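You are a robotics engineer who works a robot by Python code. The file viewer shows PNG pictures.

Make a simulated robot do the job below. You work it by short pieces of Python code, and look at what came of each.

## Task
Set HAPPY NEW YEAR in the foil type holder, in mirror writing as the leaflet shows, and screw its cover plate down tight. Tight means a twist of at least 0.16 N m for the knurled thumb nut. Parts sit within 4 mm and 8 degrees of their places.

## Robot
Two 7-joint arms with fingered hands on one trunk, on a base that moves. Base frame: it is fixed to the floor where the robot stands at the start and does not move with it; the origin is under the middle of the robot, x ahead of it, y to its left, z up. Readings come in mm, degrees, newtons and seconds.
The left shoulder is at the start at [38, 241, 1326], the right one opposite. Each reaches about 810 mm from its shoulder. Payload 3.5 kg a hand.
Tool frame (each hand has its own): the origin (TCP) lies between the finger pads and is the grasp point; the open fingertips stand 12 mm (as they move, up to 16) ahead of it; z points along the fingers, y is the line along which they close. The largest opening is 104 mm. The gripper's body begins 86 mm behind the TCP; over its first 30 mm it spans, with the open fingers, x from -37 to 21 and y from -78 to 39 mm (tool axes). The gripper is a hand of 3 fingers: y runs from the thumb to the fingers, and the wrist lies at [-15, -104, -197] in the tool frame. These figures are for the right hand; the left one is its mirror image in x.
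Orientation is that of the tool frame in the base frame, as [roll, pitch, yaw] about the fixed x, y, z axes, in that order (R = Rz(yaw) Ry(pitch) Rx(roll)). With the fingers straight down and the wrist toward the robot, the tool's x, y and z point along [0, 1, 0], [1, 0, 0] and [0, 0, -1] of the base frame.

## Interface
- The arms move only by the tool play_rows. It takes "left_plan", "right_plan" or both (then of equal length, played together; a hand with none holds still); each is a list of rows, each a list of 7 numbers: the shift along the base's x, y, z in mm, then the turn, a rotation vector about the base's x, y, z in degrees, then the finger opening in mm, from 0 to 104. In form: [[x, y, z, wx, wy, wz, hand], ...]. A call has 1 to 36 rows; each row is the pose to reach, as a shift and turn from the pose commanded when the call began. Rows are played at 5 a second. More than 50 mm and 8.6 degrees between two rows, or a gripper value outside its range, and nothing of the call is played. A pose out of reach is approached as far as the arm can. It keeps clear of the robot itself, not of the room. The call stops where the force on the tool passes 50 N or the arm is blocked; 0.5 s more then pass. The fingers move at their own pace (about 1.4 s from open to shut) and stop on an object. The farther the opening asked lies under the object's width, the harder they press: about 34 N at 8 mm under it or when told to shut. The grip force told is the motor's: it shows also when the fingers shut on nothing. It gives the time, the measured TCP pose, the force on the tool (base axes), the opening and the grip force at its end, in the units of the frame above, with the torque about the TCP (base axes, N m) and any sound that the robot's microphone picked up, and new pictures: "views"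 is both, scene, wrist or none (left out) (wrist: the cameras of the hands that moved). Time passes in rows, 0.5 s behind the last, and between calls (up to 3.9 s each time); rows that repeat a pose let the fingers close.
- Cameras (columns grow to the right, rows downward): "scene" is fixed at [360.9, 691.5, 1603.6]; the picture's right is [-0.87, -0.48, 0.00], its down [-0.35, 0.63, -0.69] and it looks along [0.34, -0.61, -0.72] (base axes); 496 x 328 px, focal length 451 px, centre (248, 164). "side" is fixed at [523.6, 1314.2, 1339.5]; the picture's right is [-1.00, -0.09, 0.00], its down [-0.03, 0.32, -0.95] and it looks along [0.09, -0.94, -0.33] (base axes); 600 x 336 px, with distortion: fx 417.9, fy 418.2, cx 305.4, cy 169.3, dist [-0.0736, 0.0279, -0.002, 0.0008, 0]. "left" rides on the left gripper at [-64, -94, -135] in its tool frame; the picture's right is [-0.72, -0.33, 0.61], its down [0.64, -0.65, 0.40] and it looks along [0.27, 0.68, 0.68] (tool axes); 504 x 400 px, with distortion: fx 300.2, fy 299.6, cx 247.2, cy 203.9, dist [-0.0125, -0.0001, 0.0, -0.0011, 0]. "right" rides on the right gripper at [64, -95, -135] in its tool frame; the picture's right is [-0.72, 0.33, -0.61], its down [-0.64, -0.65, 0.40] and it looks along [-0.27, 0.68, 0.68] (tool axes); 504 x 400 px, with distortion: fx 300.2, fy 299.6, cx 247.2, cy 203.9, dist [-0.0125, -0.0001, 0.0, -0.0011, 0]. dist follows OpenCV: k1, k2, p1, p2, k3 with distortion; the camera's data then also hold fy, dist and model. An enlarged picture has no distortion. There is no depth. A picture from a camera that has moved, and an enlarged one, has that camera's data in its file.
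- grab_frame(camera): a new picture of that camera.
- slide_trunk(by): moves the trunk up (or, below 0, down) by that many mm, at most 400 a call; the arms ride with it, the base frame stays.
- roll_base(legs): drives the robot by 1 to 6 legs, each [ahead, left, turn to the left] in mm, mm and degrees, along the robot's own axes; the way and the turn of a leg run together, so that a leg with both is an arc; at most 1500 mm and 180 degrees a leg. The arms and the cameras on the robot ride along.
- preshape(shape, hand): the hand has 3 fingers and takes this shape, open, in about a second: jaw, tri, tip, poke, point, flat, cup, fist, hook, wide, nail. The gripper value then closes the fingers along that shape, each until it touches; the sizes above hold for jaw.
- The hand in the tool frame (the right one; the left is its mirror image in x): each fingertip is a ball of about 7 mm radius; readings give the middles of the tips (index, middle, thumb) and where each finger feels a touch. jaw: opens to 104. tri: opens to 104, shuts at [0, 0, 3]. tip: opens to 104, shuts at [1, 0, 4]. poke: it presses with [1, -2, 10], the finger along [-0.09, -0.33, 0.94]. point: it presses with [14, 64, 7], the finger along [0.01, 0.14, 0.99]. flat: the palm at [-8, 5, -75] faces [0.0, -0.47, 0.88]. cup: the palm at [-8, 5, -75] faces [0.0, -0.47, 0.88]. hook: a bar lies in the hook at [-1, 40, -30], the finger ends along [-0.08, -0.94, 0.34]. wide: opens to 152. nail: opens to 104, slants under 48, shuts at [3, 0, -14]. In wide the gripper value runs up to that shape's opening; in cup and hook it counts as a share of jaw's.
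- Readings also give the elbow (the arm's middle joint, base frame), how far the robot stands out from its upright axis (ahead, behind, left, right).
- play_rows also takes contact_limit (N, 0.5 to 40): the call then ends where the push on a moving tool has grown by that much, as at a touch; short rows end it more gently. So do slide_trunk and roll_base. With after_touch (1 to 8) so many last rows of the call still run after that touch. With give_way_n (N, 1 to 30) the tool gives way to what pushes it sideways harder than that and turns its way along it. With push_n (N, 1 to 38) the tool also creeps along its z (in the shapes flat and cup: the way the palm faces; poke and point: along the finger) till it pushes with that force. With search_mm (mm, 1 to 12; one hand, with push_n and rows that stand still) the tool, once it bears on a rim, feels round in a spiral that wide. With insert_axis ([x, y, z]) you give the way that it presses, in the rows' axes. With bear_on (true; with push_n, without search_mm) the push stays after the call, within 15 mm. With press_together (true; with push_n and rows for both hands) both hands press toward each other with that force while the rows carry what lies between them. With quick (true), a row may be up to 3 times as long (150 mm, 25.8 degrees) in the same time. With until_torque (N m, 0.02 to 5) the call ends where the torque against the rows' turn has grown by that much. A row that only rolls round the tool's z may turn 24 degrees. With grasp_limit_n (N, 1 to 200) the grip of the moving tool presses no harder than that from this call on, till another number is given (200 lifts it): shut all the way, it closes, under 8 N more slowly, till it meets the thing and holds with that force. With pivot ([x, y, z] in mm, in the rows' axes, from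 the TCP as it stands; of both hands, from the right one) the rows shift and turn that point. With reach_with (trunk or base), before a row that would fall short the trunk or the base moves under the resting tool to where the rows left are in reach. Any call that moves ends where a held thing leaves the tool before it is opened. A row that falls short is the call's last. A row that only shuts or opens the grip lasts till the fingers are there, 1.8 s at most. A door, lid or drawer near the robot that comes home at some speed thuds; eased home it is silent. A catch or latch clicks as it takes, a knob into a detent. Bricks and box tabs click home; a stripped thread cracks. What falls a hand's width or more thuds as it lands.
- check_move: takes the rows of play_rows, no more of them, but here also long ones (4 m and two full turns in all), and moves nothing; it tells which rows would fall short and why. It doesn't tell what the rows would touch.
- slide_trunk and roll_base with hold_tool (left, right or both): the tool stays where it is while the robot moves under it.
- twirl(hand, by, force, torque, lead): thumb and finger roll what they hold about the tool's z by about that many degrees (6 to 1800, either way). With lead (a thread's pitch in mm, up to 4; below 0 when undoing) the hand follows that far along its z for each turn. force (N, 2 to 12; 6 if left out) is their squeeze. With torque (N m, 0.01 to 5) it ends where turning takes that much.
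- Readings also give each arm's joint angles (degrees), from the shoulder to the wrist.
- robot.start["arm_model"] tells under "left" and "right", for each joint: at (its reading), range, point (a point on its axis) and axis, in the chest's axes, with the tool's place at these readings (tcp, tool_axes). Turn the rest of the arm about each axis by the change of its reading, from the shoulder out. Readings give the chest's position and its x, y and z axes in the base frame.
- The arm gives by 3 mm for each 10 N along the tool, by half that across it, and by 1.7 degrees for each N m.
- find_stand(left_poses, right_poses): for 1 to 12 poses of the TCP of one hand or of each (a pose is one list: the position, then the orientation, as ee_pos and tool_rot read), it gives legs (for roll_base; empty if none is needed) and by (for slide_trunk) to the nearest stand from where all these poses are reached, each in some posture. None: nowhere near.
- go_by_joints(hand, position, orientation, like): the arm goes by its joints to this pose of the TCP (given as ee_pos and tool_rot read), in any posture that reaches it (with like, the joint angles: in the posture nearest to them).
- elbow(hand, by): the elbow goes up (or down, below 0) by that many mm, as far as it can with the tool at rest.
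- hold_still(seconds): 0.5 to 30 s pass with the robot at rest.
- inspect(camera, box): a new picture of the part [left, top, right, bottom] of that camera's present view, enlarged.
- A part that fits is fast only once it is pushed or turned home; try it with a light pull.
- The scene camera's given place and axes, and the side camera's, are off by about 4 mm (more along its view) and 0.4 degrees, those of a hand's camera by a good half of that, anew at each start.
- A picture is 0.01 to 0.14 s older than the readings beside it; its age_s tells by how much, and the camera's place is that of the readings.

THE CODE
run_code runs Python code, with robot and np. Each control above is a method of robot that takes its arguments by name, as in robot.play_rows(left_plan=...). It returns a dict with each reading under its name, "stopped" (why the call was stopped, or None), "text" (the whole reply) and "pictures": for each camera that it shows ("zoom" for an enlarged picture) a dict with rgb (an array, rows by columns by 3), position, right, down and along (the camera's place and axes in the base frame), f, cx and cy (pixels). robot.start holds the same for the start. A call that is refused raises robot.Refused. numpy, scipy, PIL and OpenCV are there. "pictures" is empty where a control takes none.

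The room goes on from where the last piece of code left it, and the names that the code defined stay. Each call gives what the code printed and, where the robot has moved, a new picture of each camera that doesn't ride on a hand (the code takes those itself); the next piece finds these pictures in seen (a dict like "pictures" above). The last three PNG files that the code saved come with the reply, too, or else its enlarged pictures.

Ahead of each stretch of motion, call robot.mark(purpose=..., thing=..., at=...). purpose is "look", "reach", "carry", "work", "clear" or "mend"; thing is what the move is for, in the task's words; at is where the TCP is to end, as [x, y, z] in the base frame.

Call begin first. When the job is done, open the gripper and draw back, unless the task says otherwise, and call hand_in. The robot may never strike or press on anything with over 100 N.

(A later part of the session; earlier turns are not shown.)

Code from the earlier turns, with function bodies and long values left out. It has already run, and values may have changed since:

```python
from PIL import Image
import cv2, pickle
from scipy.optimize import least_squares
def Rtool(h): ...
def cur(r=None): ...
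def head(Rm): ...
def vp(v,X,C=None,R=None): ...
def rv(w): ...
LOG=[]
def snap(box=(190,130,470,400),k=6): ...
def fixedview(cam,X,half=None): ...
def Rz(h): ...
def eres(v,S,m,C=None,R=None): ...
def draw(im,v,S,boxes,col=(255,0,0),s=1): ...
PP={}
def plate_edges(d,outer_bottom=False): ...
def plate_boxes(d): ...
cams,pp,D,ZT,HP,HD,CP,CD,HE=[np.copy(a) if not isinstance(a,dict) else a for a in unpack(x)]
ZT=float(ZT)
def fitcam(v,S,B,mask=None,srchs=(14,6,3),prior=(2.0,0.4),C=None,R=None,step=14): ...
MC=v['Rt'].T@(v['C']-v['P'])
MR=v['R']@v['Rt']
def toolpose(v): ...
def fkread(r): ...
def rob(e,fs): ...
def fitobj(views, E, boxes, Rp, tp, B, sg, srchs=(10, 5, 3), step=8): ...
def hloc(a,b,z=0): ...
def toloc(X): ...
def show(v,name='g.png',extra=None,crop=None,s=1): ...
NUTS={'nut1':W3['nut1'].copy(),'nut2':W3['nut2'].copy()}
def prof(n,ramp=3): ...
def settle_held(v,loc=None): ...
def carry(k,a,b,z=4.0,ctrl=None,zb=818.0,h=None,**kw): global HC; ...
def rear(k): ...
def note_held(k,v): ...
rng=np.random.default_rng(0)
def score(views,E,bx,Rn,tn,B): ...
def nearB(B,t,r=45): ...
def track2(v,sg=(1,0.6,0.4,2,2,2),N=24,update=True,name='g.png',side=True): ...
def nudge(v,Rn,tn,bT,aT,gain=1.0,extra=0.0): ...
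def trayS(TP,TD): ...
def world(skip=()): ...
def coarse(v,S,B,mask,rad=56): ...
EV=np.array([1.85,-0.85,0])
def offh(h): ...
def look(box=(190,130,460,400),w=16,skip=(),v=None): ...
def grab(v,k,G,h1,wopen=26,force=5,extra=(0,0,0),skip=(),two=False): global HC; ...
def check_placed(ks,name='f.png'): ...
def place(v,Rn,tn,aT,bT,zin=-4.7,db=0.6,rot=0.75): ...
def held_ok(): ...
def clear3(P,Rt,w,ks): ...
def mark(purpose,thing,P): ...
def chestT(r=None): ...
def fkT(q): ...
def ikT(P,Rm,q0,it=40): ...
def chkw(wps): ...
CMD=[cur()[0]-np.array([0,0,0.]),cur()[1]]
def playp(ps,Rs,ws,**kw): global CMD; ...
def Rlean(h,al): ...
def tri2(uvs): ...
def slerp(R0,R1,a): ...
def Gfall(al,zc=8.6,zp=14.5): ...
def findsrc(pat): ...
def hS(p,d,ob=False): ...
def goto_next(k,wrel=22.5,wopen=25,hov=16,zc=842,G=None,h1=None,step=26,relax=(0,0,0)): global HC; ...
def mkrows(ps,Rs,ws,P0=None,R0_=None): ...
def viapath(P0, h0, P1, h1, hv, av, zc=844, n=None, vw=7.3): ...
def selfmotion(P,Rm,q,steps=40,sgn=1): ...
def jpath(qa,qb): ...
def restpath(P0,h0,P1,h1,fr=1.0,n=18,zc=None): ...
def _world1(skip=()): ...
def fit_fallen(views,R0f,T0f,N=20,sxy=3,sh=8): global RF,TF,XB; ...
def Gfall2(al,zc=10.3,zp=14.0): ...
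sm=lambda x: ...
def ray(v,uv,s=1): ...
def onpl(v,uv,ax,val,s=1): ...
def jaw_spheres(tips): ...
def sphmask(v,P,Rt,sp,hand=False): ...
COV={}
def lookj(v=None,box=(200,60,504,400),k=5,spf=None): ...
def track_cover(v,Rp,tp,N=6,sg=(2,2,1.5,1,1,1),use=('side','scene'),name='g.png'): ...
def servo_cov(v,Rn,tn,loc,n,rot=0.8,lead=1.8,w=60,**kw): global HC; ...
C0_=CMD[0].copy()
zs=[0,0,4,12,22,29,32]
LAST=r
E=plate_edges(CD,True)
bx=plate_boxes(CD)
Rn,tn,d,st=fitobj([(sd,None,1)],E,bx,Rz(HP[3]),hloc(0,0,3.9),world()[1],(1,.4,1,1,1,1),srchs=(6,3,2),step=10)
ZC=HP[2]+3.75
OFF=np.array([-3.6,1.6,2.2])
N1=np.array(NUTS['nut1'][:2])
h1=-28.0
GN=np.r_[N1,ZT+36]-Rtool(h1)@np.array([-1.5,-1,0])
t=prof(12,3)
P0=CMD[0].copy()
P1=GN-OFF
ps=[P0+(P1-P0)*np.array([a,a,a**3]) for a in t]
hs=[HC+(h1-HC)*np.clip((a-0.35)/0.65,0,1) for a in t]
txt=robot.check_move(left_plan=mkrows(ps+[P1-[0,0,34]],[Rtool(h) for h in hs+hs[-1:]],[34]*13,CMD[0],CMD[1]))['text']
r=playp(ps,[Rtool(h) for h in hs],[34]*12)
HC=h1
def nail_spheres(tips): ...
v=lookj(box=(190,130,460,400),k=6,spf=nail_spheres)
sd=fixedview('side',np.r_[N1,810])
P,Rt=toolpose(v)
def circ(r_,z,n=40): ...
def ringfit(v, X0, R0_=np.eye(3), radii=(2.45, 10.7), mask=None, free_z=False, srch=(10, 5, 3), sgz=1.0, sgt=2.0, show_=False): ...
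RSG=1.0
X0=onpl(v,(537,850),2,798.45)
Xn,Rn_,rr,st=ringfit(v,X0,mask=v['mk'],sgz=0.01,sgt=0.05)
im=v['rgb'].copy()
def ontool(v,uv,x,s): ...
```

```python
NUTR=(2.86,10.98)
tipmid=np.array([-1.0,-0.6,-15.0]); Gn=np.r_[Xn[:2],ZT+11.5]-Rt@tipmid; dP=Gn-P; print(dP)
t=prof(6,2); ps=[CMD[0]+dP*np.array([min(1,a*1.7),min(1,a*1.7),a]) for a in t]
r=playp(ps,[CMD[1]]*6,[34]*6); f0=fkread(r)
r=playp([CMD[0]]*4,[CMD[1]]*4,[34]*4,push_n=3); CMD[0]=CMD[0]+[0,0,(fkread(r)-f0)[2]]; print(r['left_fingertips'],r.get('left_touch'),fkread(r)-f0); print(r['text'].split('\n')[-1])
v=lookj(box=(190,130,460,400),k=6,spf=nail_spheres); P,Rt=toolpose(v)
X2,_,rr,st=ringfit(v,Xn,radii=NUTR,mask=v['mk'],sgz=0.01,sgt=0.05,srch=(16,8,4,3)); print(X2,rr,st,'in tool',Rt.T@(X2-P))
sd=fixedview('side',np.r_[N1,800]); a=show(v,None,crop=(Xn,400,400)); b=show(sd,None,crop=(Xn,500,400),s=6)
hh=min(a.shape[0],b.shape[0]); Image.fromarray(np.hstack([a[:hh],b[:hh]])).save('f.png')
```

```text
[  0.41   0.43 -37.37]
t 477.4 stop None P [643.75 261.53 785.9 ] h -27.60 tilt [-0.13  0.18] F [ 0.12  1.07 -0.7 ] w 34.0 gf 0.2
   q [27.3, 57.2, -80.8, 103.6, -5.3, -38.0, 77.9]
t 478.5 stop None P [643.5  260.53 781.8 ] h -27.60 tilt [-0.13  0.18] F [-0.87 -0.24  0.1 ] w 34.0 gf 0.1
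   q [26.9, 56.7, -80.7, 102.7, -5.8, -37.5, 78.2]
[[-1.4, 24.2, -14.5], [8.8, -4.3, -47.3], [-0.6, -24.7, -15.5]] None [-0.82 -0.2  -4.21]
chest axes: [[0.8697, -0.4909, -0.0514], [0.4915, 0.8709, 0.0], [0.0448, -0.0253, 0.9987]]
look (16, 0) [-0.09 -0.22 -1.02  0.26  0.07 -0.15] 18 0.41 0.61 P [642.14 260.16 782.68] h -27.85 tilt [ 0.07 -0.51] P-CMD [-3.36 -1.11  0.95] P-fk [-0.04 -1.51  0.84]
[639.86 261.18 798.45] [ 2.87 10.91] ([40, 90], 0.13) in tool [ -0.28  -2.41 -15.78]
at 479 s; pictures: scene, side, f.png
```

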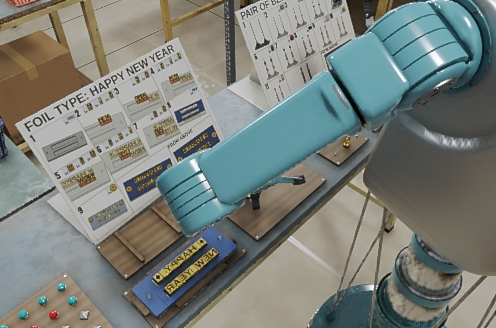

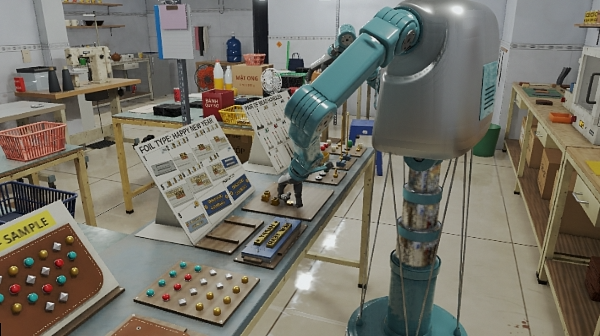

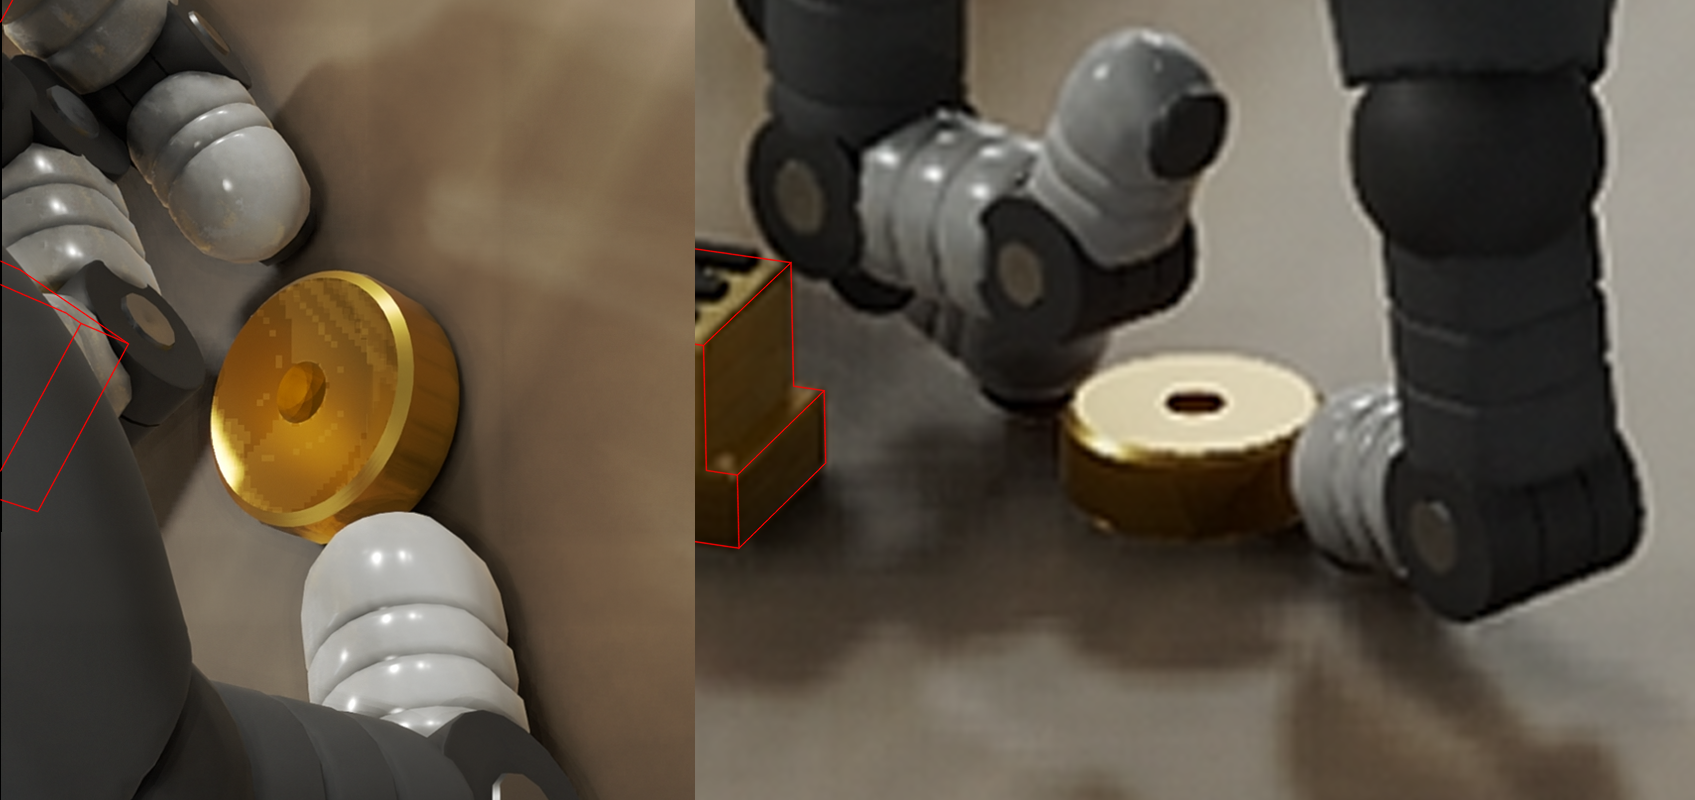

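```python
f0=fkread(LAST); p=CMD[0]+Rt@np.array([0.4,-1.3,0])
r=playp([p]*5,[CMD[1]]*5,[34,34,0,0,0],push_n=3,grasp_limit_n=5); print(r['left_fingertips'],r.get('left_touch'),fkread(r)-f0); CMD[0]=CMD[0]+[0,0,(fkread(r)-f0)[2]]
v=lookj(box=(190,130,460,400),k=6,spf=nail_spheres); P,Rt=toolpose(v)
X2,R2,rr,st=ringfit(v,X2,radii=NUTR,mask=v['mk'],sgz=0.5,sgt=3,srch=(16,8,4,3)); print(X2,rr,st,'tilt',np.degrees(R2[:2,2]),'in tool',Rt.T@(X2-P))
sd=fixedview('side',np.r_[N1,800]); a=show(v,None,crop=(Xn,400,400)); b=show(sd,None,crop=(Xn,500,400),s=6)
hh=min(a.shape[0],b.shape[0]); Image.fromarray(np.hstack([a[:hh],b[:hh]])).save('f.png')
```

```text
t 480.8 stop None P [641.37 262.65 780.5 ] h -27.60 tilt [-0.04  0.13] F [0.45 0.64 1.8 ] w 19.2 gf 4.9
   q [26.5, 56.7, -80.5, 102.6, -6.4, -37.3, 78.5]
[[-3.5, 15.7, -13.4], [9.5, -4.6, -55.1], [-3.6, -17.9, -15.0]] [[-1.7, 12.8, -10.2], None, [-0.4, -12.0, -14.4]] [-0.92  0.41 -0.73]
look (18, -2) [ 0.35 -0.17 -0.86  0.02 -0.11 -0.14] 12 0.28 1.00 P [640.71 262.26 781.56] h -27.86 tilt [-0.11 -0.27] P-CMD [-3.83  0.03  0.57] P-fk [-0.55  0.18  0.46]
[637.64 263.19 798.47] [ 0.46 11.9 ] ([22, 40], 0.1) tilt [0.58 0.54] in tool [ -0.7   -3.13 -16.91]
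at 481 s; pictures: scene, side, f.png
```

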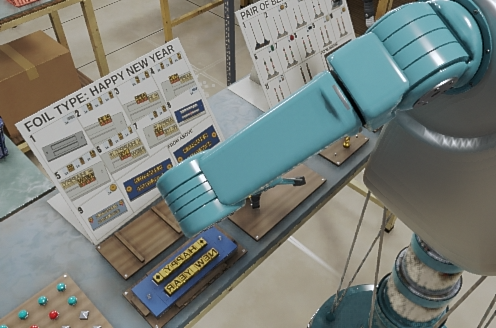

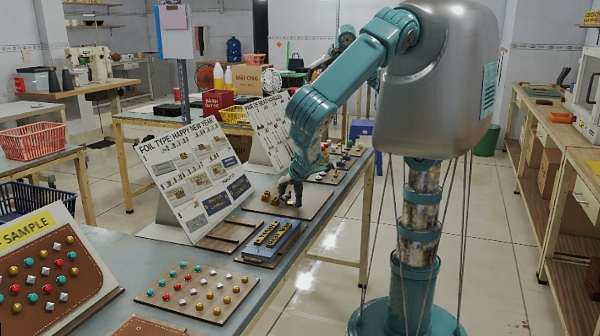

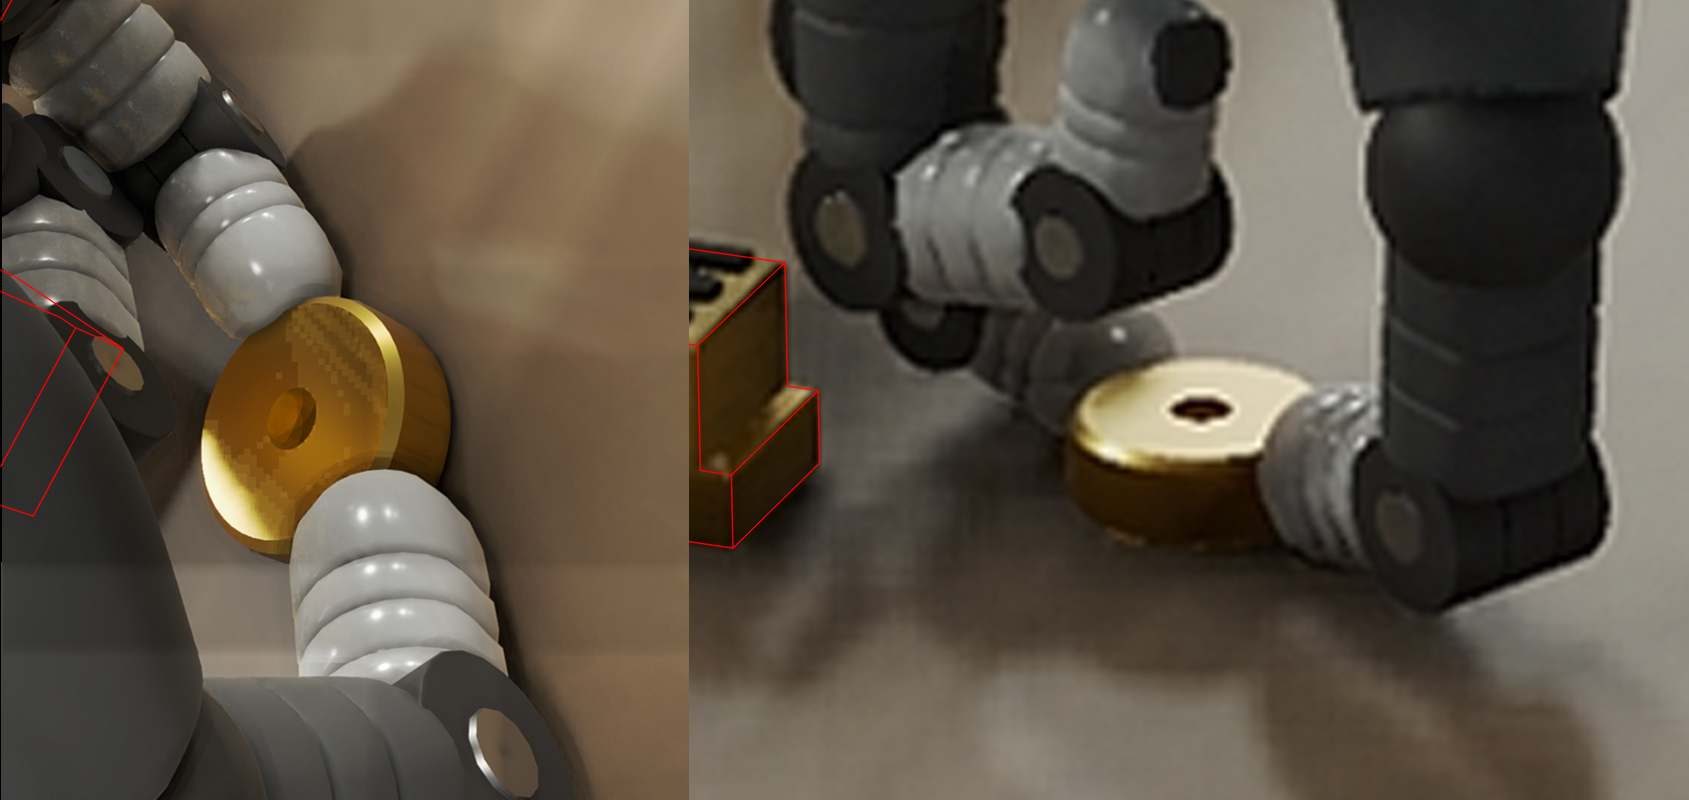

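```python
RSG=0.03
def fitnut(v,X0,R0_=np.eye(3),sgz=1.0,sgt=3.0,N=12,sp=1.3,mask=None):
    res=[]; mask=mask or v['mk']
    for i in range(N):
        Xi=X0+rng.normal(size=3)*[sp,sp,0]*(i>0)
        try: X,Rn,rr,st=ringfit(v,Xi,R0_,radii=NUTR,mask=mask,sgz=sgz,sgt=sgt,srch=(12,6,3,2.5))
        except Exception as e: continue
        res.append((st[0][0]*2+st[0][1]-40*st[1],X,Rn,st))
    res.sort(key=lambda x:-x[0]); return res[0][1:],[round(x[0]) for x in res[:5]]
def shownut(v,X,Rn,s=1,half=(350,350),stud=None):
    im=v['rgb'].copy() if s==1 else cv2.resize(v['rgb'],None,fx=s,fy=s,interpolation=cv2.INTER_CUBIC)
    draw(im,v,np.vstack([circ(NUTR[0],0),circ(NUTR[1],0),circ(12.1,-7.8)])@Rn.T+X,[],(0,255,0),s=s)
    if stud is not None: draw(im,v,np.vstack([circ(1.6,0,16),circ(2.5,ZC-stud[2],16)])+stud,[],(255,0,255),s=s)
    c=(vp(v,X-[0,0,4])*s).astype(int); return im[max(0,c[1]-half[1]):c[1]+half[1],max(0,c[0]-half[0]):c[0]+half[0]]
def side2(a,b,name='f.png'):
    hh=min(a.shape[0],b.shape[0]); Image.fromarray(np.hstack([a[:hh],b[:hh]])).save(name)
def ballmask(v):
    P,Rt=toolpose(v); t=np.array(LAST['left_fingertips']); return sphmask(v,P,Rt,[(t[0],7.3),(t[2],8.3),(t[2]+[0,-7,-1],8.5)],True)
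(X2,R2,st),sc_=fitnut(v,np.array([638.7,262.5,798.45]),sgz=0.3,mask=ballmask(v)); print(X2,st,sc_,'tilt',np.degrees(R2[:2,2]),'in tool',Rt.T@(X2-P))
side2(shownut(v,X2,R2),shownut(sd,X2,R2,s=6))
```

```text
[638.73 263.32 798.4 ] ([34, 85], 0.02) [152, 152, 150, 149, 148] tilt [0.44 0.02] in tool [ -0.08  -2.23 -16.84]
at 481 s; pictures: f.png
```

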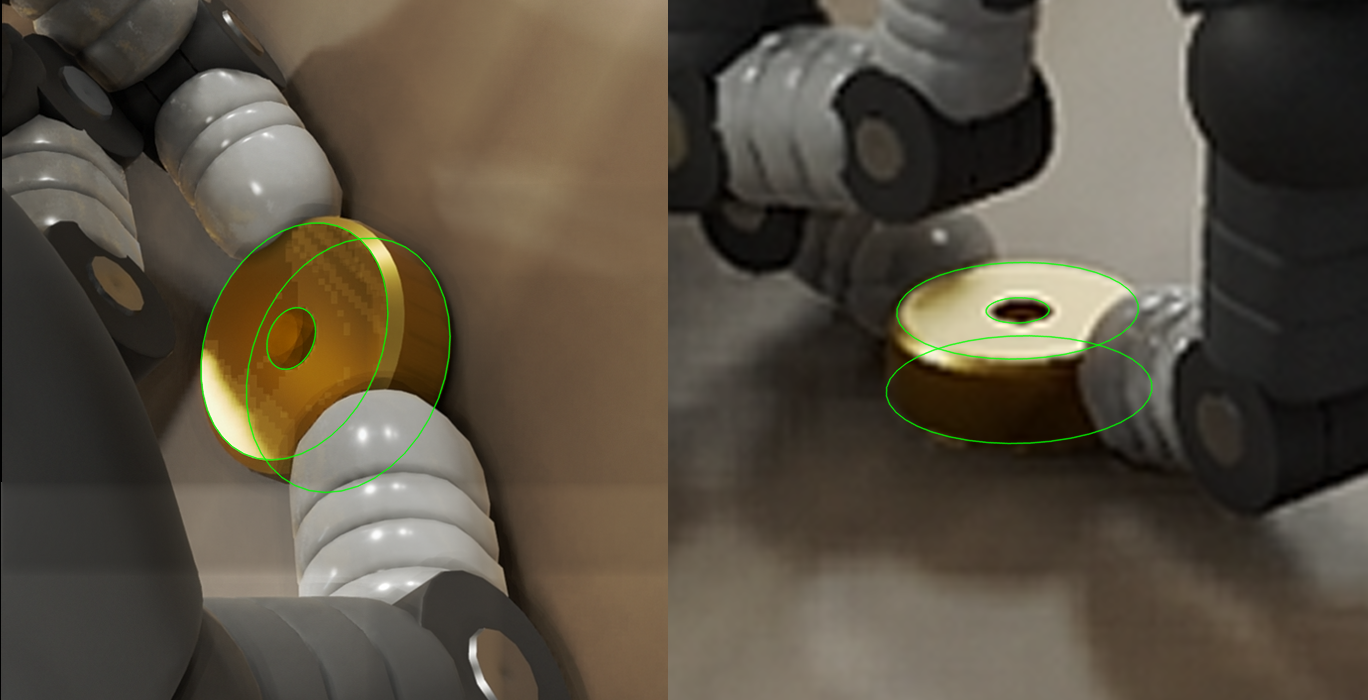

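```python
im=v['rgb'].copy()
for t_,r_ in zip(np.array(LAST['left_fingertips'])[::2],(7,8)):
    X=P+Rt@t_; c=vp(v,X); rad=v['f']*r_/((X-v['C'])@v['R'][2]); cv2.circle(im,tuple(np.round(c).astype(int)),int(rad),(255,0,0),1,cv2.LINE_AA); cv2.circle(im,tuple(np.round(c).astype(int)),3,(255,0,0),-1)
Xc=X2-[0,0,2.6]; cv2.circle(im,tuple(np.round(vp(v,Xc)).astype(int)),3,(0,255,0),-1)
c=vp(v,Xc).astype(int); Image.fromarray(im[c[1]-300:c[1]+300,c[0]-280:c[0]+280]).resize((1120,1200),Image.BICUBIC).save('f.png')
```

```text
at 481 s; pictures: f.png
```

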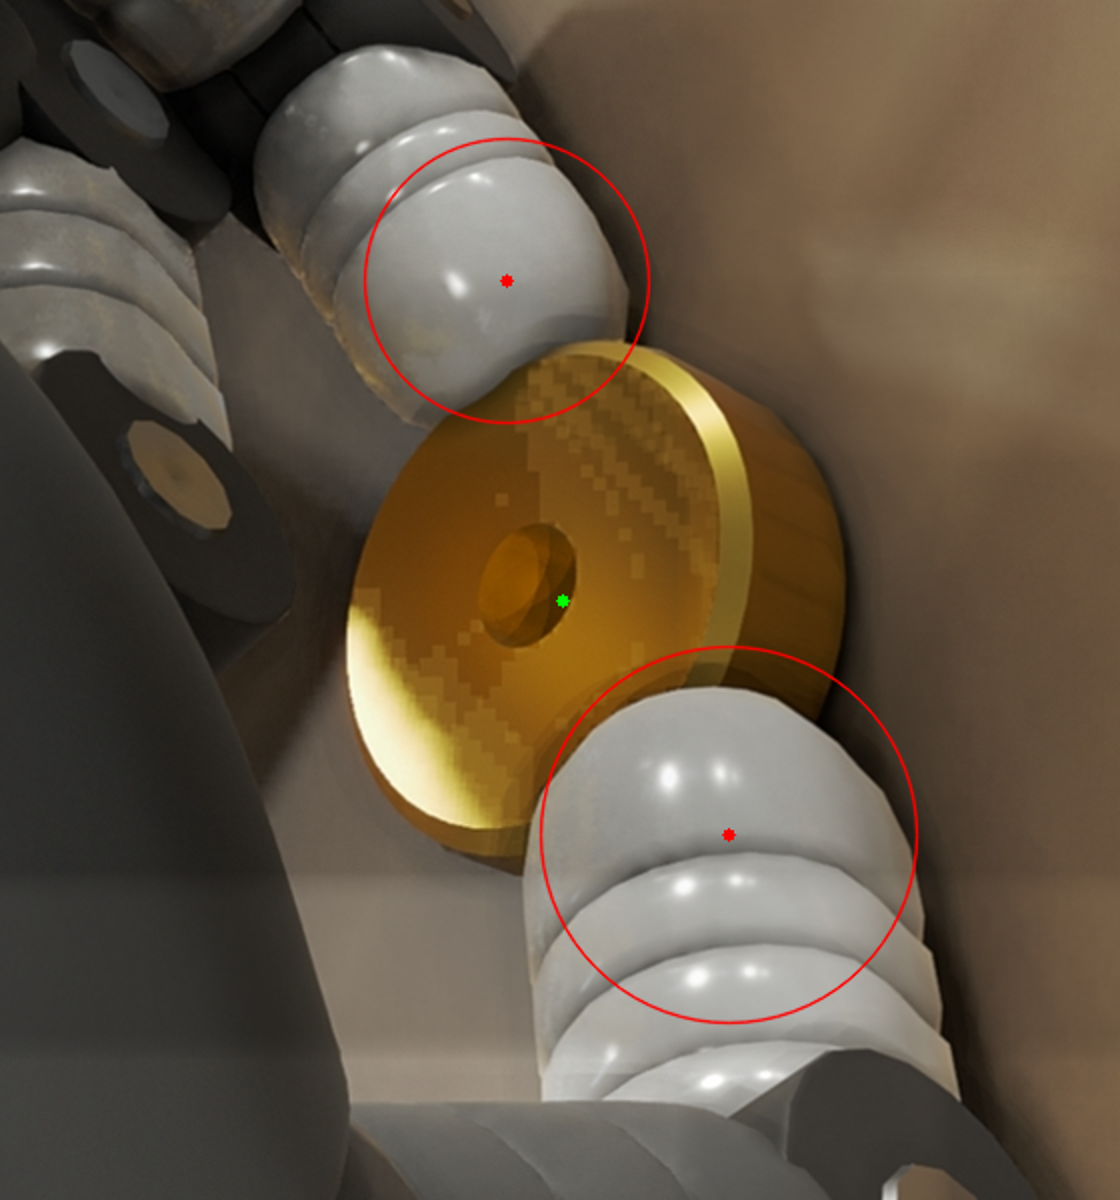

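```python
f0=fkread(LAST); C0_=CMD[0].copy(); p=C0_+Rt@np.array([2.4,-0.4,0])
r=playp([C0_,p,p,p,p],[CMD[1]]*5,[28,28,0,0,0],push_n=2.5,grasp_limit_n=5); print(r['left_fingertips'],r.get('left_touch'),fkread(r)-f0); CMD[0]=CMD[0]+[0,0,(fkread(r)-f0)[2]]
v=lookj(box=(190,130,460,400),k=6,spf=nail_spheres); P,Rt=toolpose(v)
(X2,R2,st),sc_=fitnut(v,X2,sgz=0.3,mask=ballmask(v)); print(X2,st,sc_,'tilt',np.degrees(R2[:2,2]),'in tool',Rt.T@(X2-P))
sd=fixedview('side',np.r_[N1,800]); side2(shownut(v,X2,R2),shownut(sd,X2,R2,s=6))
```

```text
t 483.2 stop None P [643.63 263.88 781.1 ] h -27.60 tilt [-0.04  0.13] F [-0.12  0.07  4.4 ] w 19.0 gf 4.7
   q [26.5, 57.0, -80.4, 102.4, -6.2, -36.8, 78.4]
[[-3.5, 15.7, -13.4], [9.1, -3.9, -54.6], [-2.1, -17.3, -15.0]] [[-3.2, 11.8, -11.6], None, [-1.5, -12.9, -13.7]] [ 0.98  2.81 -0.05]
look (16, -12) [ 0.28 -0.22 -0.68  0.02 -0.08 -0.03] 14 0.26 0.93 P [641.95 264.78 781.56] h -27.97 tilt [-0.08 -0.27] P-CMD [-3.36  0.23  0.63] P-fk [-0.29 -0.11  0.51]
[638.68 263.96 798.29] ([38, 88], 0.05) [162, 162, 162, 160, 160] tilt [0.08 0.12] in tool [ -2.33  -2.49 -16.73]
at 483 s; pictures: scene, side, f.png
```

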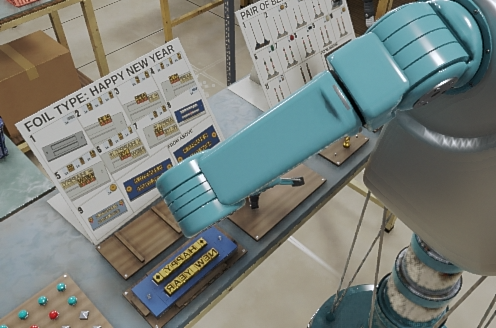

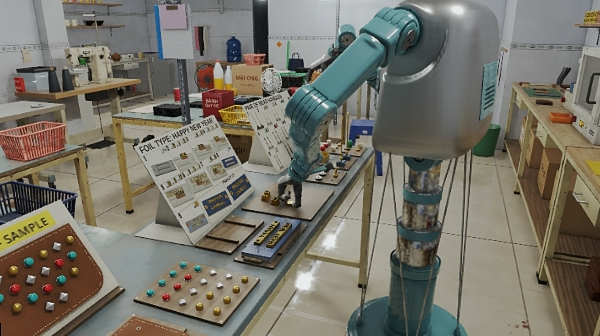

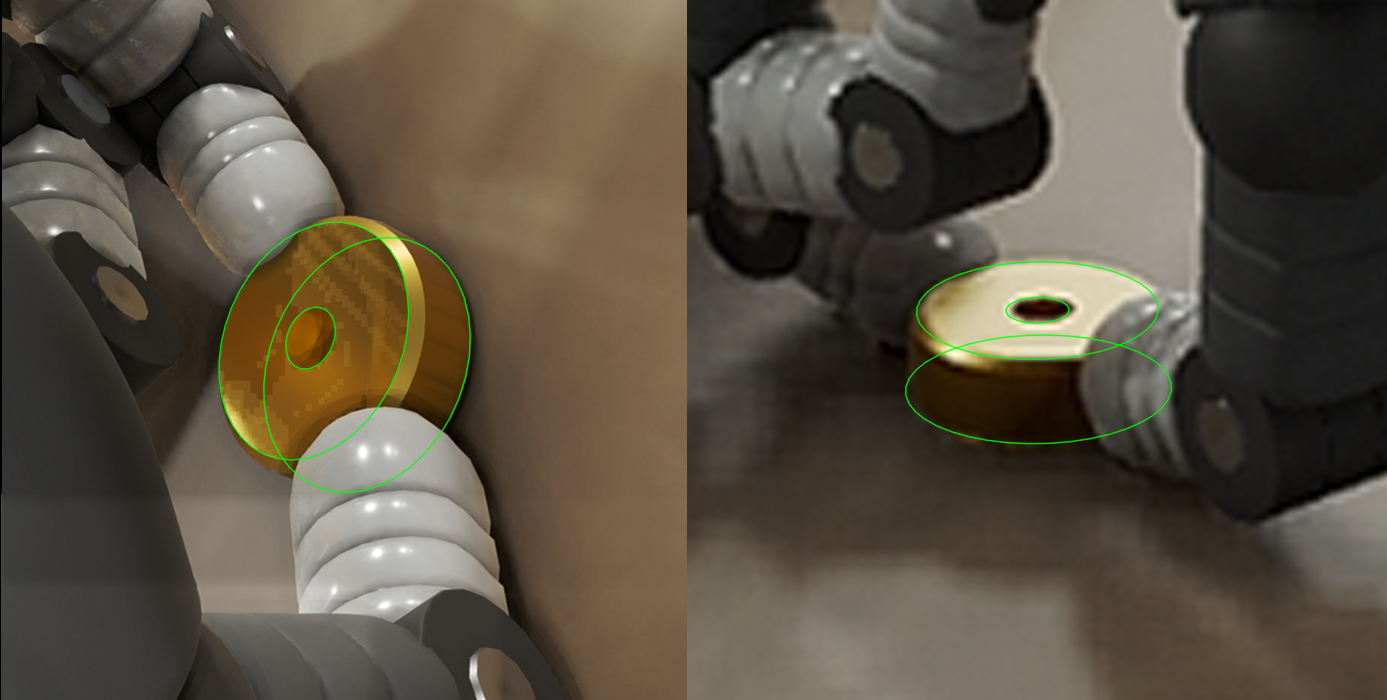

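```python
NH={'t':Rt.T@(X2-P),'R':Rt.T@R2}
STUD={'right':hloc(0,-93.8,12.4),'left':hloc(0,93.8,12.4)}
def nutpath(P0,h0,P1,h1,zl,zc,u0,u1,ctrl=None,hs0=0.25,hs1=0.9,vxy=9.5,vz=4):
    A=P0[:2]; B=P1[:2]; Cc=(A+B)/2 if ctrl is None else np.array(ctrl,float)
    s=np.linspace(0,1,600)[:,None]; xy=(1-s)**2*A+2*s*(1-s)*Cc+s**2*B
    L=np.r_[0,np.cumsum(np.linalg.norm(np.diff(xy,axis=0),axis=1))]; sm=lambda x:(lambda y:y*y*(3-2*y))(np.clip(x,0,1)); rd=min(4,zc-P1[2])
    z=zl-4*(1-np.sqrt(1-(1-np.clip(L/12,0,1))**2))+(zc-zl)*sm((xy[:,1]-u0)/(u1-u0))-rd*(1-np.sqrt(1-(1-np.clip((L[-1]-L)/10,0,1))**2))
    hh=h0+(h1-h0)*sm((L/L[-1]-hs0)/(hs1-hs0))
    pts=np.vstack([np.c_[np.tile(A,(20,1)),np.linspace(P0[2],zl-4,20),np.full(20,h0)],np.c_[xy,z,hh],np.c_[np.tile(B,(20,1)),np.linspace(zc-rd,P1[2],20),np.full(20,h1)]])
    d=np.diff(pts,axis=0); T=np.r_[0,np.cumsum(np.sqrt(np.maximum((np.linalg.norm(d[:,:2],axis=1)/vxy)**2,(d[:,3]/2.8)**2)+(d[:,2]/vz)**2)+1e-9)]
    nch=int(np.ceil(T[-1]/33)); out=[]
    for c in range(nch):
        a,b=T[-1]*c/nch,T[-1]*(c+1)/nch; n=min(36,int(np.ceil(b-a+3))); tt=a+(b-a)*prof(n,3); out.append(np.array([np.interp(tt,T,pts[:,j]) for j in range(4)]).T)
    return out
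def track_nut(v,stud,sgz=0.5):
    P,Rt=toolpose(v); (X,Rn,st),sc_=fitnut(v,P+Rt@NH['t'],Rt@NH['R'],sgz=sgz,mask=ballmask(v),N=8,sp=0.8)
    NH.update(t=Rt.T@(X-P),R=Rt.T@Rn); Bm=X-Rn[:,2]*8.9
    print('nut top',X,st,'in tool',NH['t'],'tilt',np.degrees(Rn[:2,2]),'| bottom-studtop',Bm-stud,'above cover %.2f'%(Bm[2]-ZC))
    sd=fixedview('side',X-[0,0,6]); side2(shownut(v,X,Rn,stud=stud,half=(450,400)),shownut(sd,X,Rn,s=8,stud=stud,half=(450,400)))
    return X,Rn
OFF=np.array([-3.4,1.2,1.6]); h1=0.35; stud=STUD['right']
P1=stud+[0,0,8.9+3.5]-Rtool(h1)@NH['t']-OFF; P0=CMD[0].copy()
chs=nutpath(P0,HC,P1,h1,P0[2]+13,P1[2]+3,275,360,ctrl=(598,310))
allr=np.vstack(chs)[::2]; txt=robot.check_move(left_plan=mkrows([c[:3] for c in allr],[Rtool(c[3]) for c in allr],[0]*len(allr),CMD[0],CMD[1]))['text']; assert 'every row' in txt, txt
mark('carry','knurled thumb nut',P1+OFF-[0,0,4])
for ch in chs:
    r=playp([c[:3] for c in ch],[Rtool(c[3]) for c in ch],[0]*len(ch)); HC=ch[-1][3]; print(len(ch),r['left_fingertips'],r.get('left_touch'))
    if r['stopped']: HC=head(CMD[1]); break
v=lookj(box=(190,130,460,400),k=6,spf=nail_spheres); X,Rn=track_nut(v,stud); show(v,'g.png')
```

```text
t 488.4 stop None P [597.05 405.94 807.8 ] h 0.70 tilt [ 0.2 -0.1] F [-0.02 -0.32  0.5 ] w 18.0 gf 5.3
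   q [6.3, 74.4, -70.2, 112.9, -19.7, -47.2, 112.6]
25 [[-2.8, 15.9, -13.4], [9.5, -2.8, -57.2], [-2.1, -17.3, -15.0]] [[-2.9, 10.5, -13.2], None, [-1.8, -11.7, -14.0]]
look (-4, 8) [ 0.45 -1.63 -2.88 -0.71  0.22 -0.31] 233 0.29 0.90 P [596.37 405.7  806.34] h 0.65 tilt [0.22 0.46] P-CMD [-1.72  0.8  -1.27] P-fk [ 0.45 -0.98 -0.57]
nut top [594.15 403.18 822.31] ([14, 81], 0.15) in tool [ -2.36  -2.18 -16.  ] tilt [-0.22 -1.07] | bottom-studtop [ 1.97 -0.4  -0.12] above cover 8.53
at 488 s; pictures: scene, side, f.png, g.png
```

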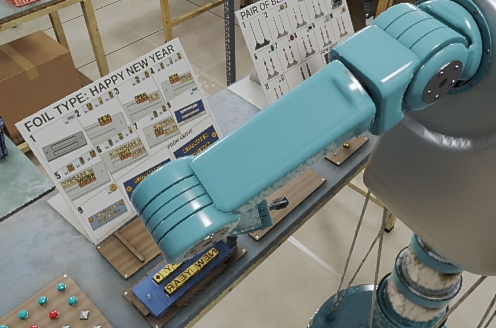

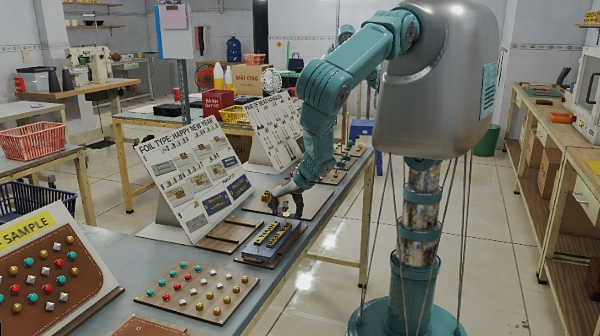

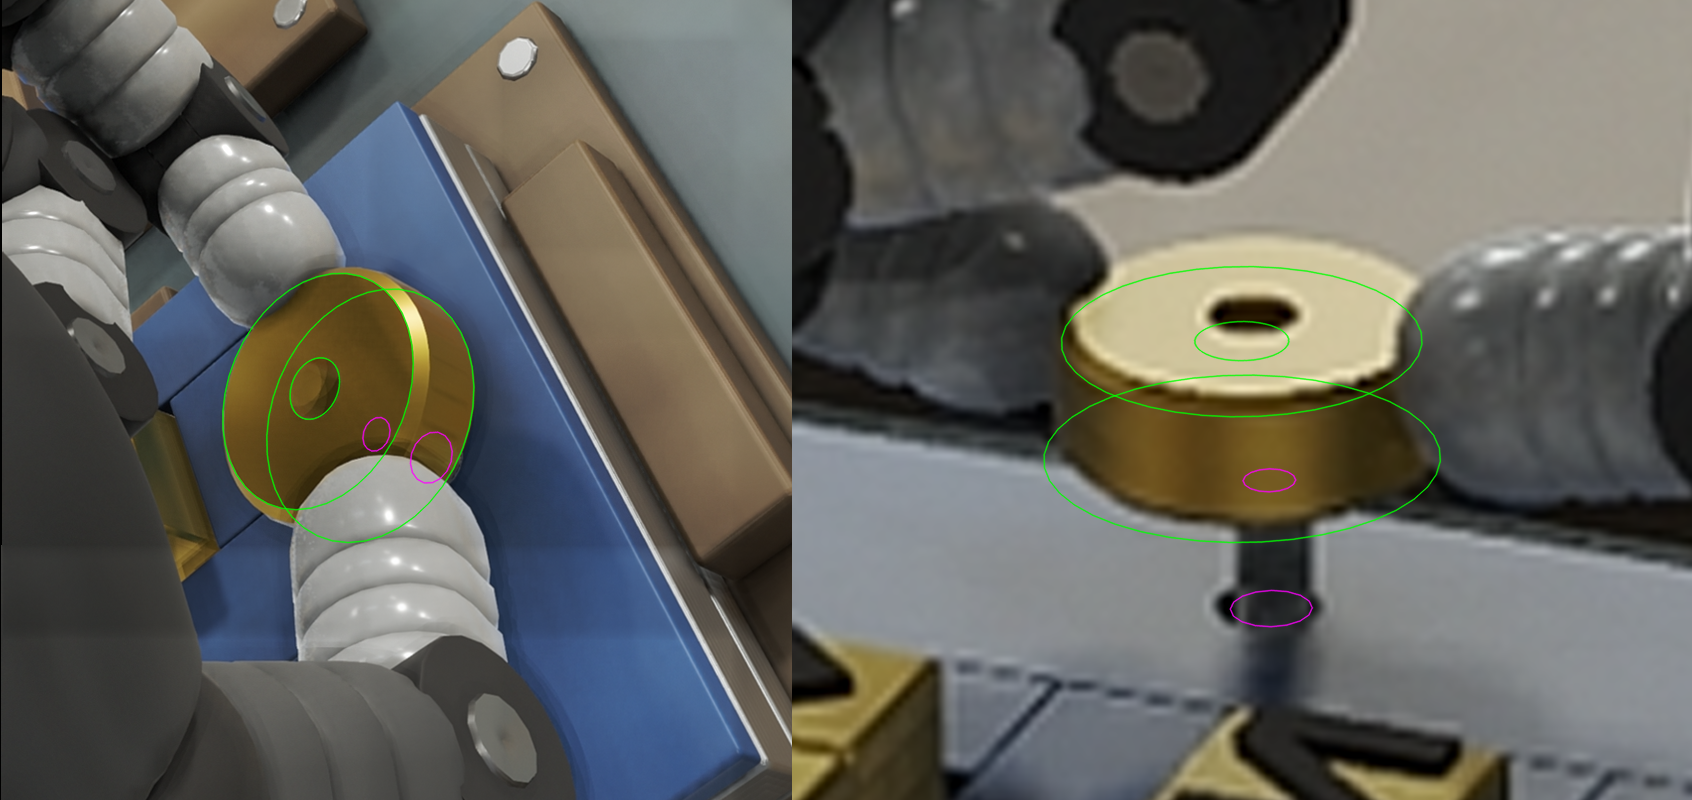

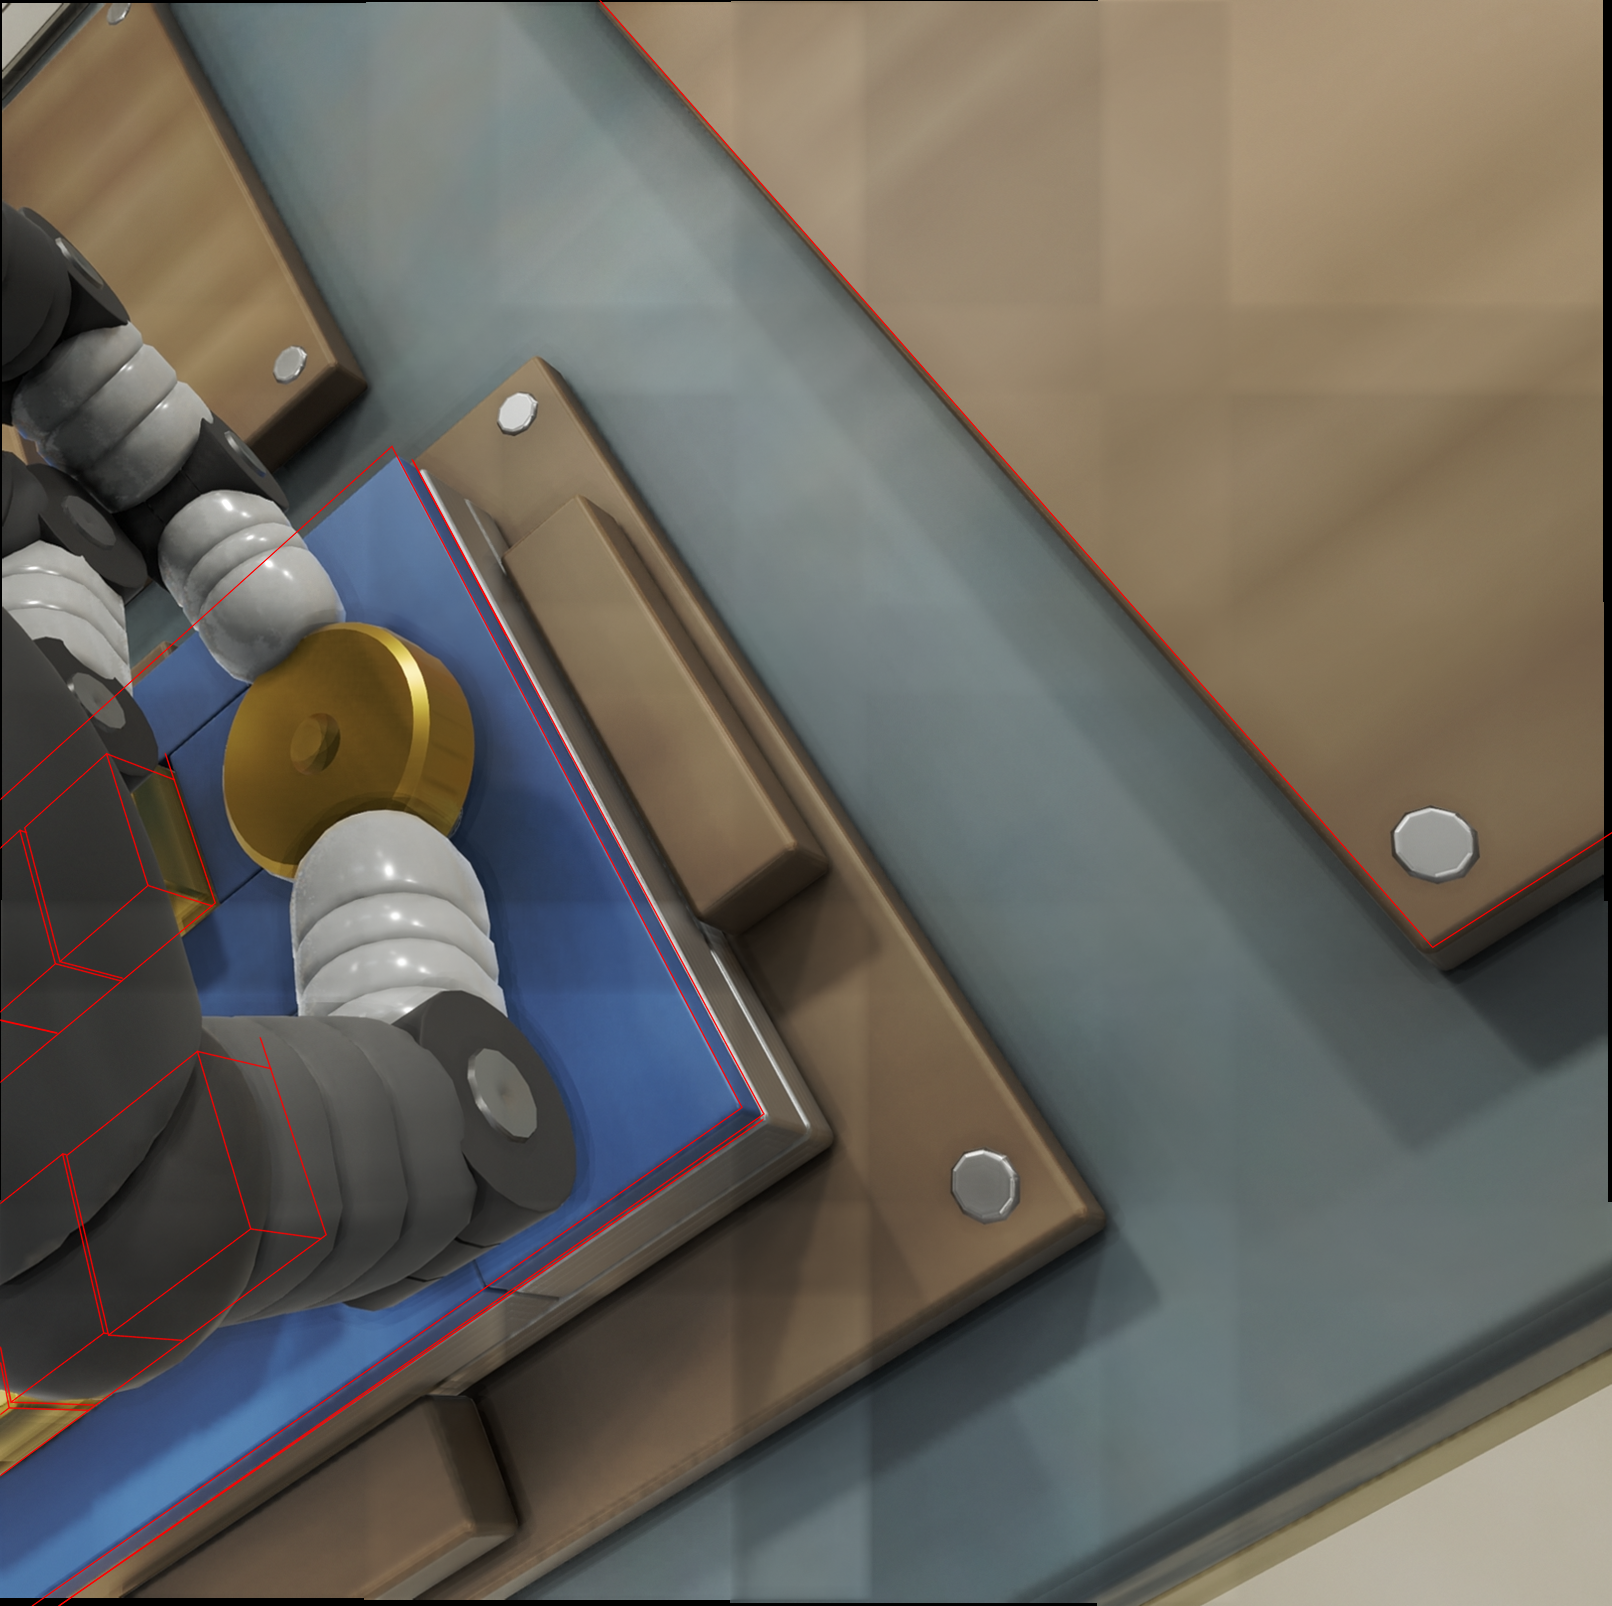

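```python
def nail_small(tips):
    t=np.array(tips); sp=[(t[2]+o,r_) for o,r_ in [((0,0,0),8.5),((0,-8,-1),9),((0,-16,-2),9.5),((0,-26,-4),11),((0,-26,-14),11),((0,-25,-28),13),((0,-22,-42),17)]]
    sp+=[(t[0]+o,7.8) for o in [(0,0,0),(0,8,-3),(0,16,-7),(0,22,-17),(0,25,-28)]]+[(np.array([8.8,y,-33.]),9) for y in (3,14,26)]
    if NH: sp+=[(NH['t']+[x,y,4.5],8) for x,y in [(0,0),(6,0),(-6,0),(0,6),(0,-6),(4,4),(-4,4),(4,-4),(-4,-4)]]
    return sp
def lookn(v=None,box=(190,130,460,400)):
    v=snap(box,k=6) if v is None else v; Pk=fkread(LAST); hh=head(CMD[1]); S,B=world(); sp=nail_small(LAST['left_fingertips']); res=[]
    Cp=(Pk+cur()[0])/2+np.array([-1.1,0.2,0.9])+Rz(hh)@EV-EV+CMD[1]@MC; Rp=MR@CMD[1].T@rv([0.25,0,0])
    def mk():
        P,Rt=toolpose(v); m0=sphmask(v,P,Rt,sp)
        def m(X,U):
            loc=(X-v['C'])@v['R'].T; return m0(X,U)|((loc[:,0]/loc[:,2]<-0.07)&(loc[:,1]/loc[:,2]>0.02))|(loc[:,0]/loc[:,2]<-0.17)
        return m
    v['C'],v['R']=Cp.copy(),Rp.copy(); coarse(v,S,B,mk(),rad=30); C1=v['C'].copy(); ray_=(CMD[1]@(np.array([0,0,-10.])-MC)); ray_/=np.linalg.norm(ray_)
    for s_ in (0,-1.5,1.5,-3,3):
        v['C'],v['R']=C1+ray_*s_,Rp.copy(); d,n,med,fr=fitcam(v,S,B,mask=mk(),srchs=(9,5,3),prior=(1.5,0.1),step=8)
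        e=eres(v,S,v['m'])/v['m'][2]; res.append((np.sum(np.exp(-(e/1.5)**2))-0.7*np.sum((v['C']-Cp)**2),v['C'].copy(),v['R'].copy(),n,med))
    res.sort(key=lambda x:-x[0]); _,v['C'],v['R'],n,med=res[0]; P,Rt=toolpose(v); v['mk']=mk()
    print('look',[round(x[0]) for x in res],n,'%.2f'%med,'P',P,'h %.2f'%head(Rt),'tilt',np.degrees(Rt[:2,2]),'P-CMD',P-CMD[0]); return v
def track_nut(v,stud,sgz=0.5,X0=None):
    global RSG
    P,Rt=toolpose(v); X0=P+Rt@NH['t'] if X0 is None else X0
    (X,Rn,st),sc_=fitnut(v,X0,Rt@NH['R'],sgz=sgz,mask=ballmask(v),N=8,sp=0.8)
    sd=fixedview('side',X-[0,0,6]); res=[]; t=np.array(LAST['left_fingertips']); mk=sphmask(sd,P,Rt,[(t[0],7),(t[2],8)])
    for dz in (0,-1,1,-2,2):
        try: Xs,Rs_,rr,s2=ringfit(sd,X+[0,0,dz],Rn,radii=NUTR,mask=mk,sgz=0.01,sgt=0.5,srch=(4,3,2)); res.append((s2[0][0]*2+s2[0][1]-100*s2[1],Xs,s2))
        except Exception: pass
    res.sort(key=lambda x:-x[0]); _,Xs,s2=res[0]
    A=[];b=[]
    for C,Y in [(v['C'],X),(sd['C'],Xs)]:
        d=(Y-C)/np.linalg.norm(Y-C); M=np.eye(3)-np.outer(d,d); A.append(M); b.append(M@C)
    Xt=np.linalg.lstsq(np.vstack(A),np.hstack(b),rcond=None)[0]; gap=np.linalg.norm(np.vstack(A)@Xt-np.hstack(b))
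    NH.update(t=Rt.T@(Xt-P),R=Rt.T@Rn); Bm=Xt-Rn[:,2]*8.9
    print('hand',X,st,'side',s2,'tri',Xt,'miss %.2f'%gap,'in tool',NH['t'],'tilt',np.degrees(Rn[:2,2]),'| bottom-studtop',Bm-stud,'above cover %.2f'%(Bm[2]-ZC))
    side2(shownut(v,Xt,Rn,stud=stud,half=(450,400)),shownut(sd,Xt,Rn,s=8,stud=stud,half=(450,400)))
    return Xt,Rn
NH['t']=np.array([-2.33,-2.3,-16.6]); v=lookn(v); X,Rn=track_nut(v,stud); show(v,'g.png')
```

```text
look [196, 192, 190, 181, 172] 221 0.18 P [596.81 405.9  805.7 ] h 0.67 tilt [ 0.15 -0.22] P-CMD [-1.28  1.   -1.91]
hand [594.68 403.61 821.63] ([14, 81], 0.06) side ([48, 93], 0.04) tri [593.54 402.6  823.79] miss 0.61 in tool [ -3.33  -3.26 -18.09] tilt [-0.15 -0.47] | bottom-studtop [ 1.35 -1.08  1.36] above cover 10.01
at 488 s; pictures: f.png, g.png
```

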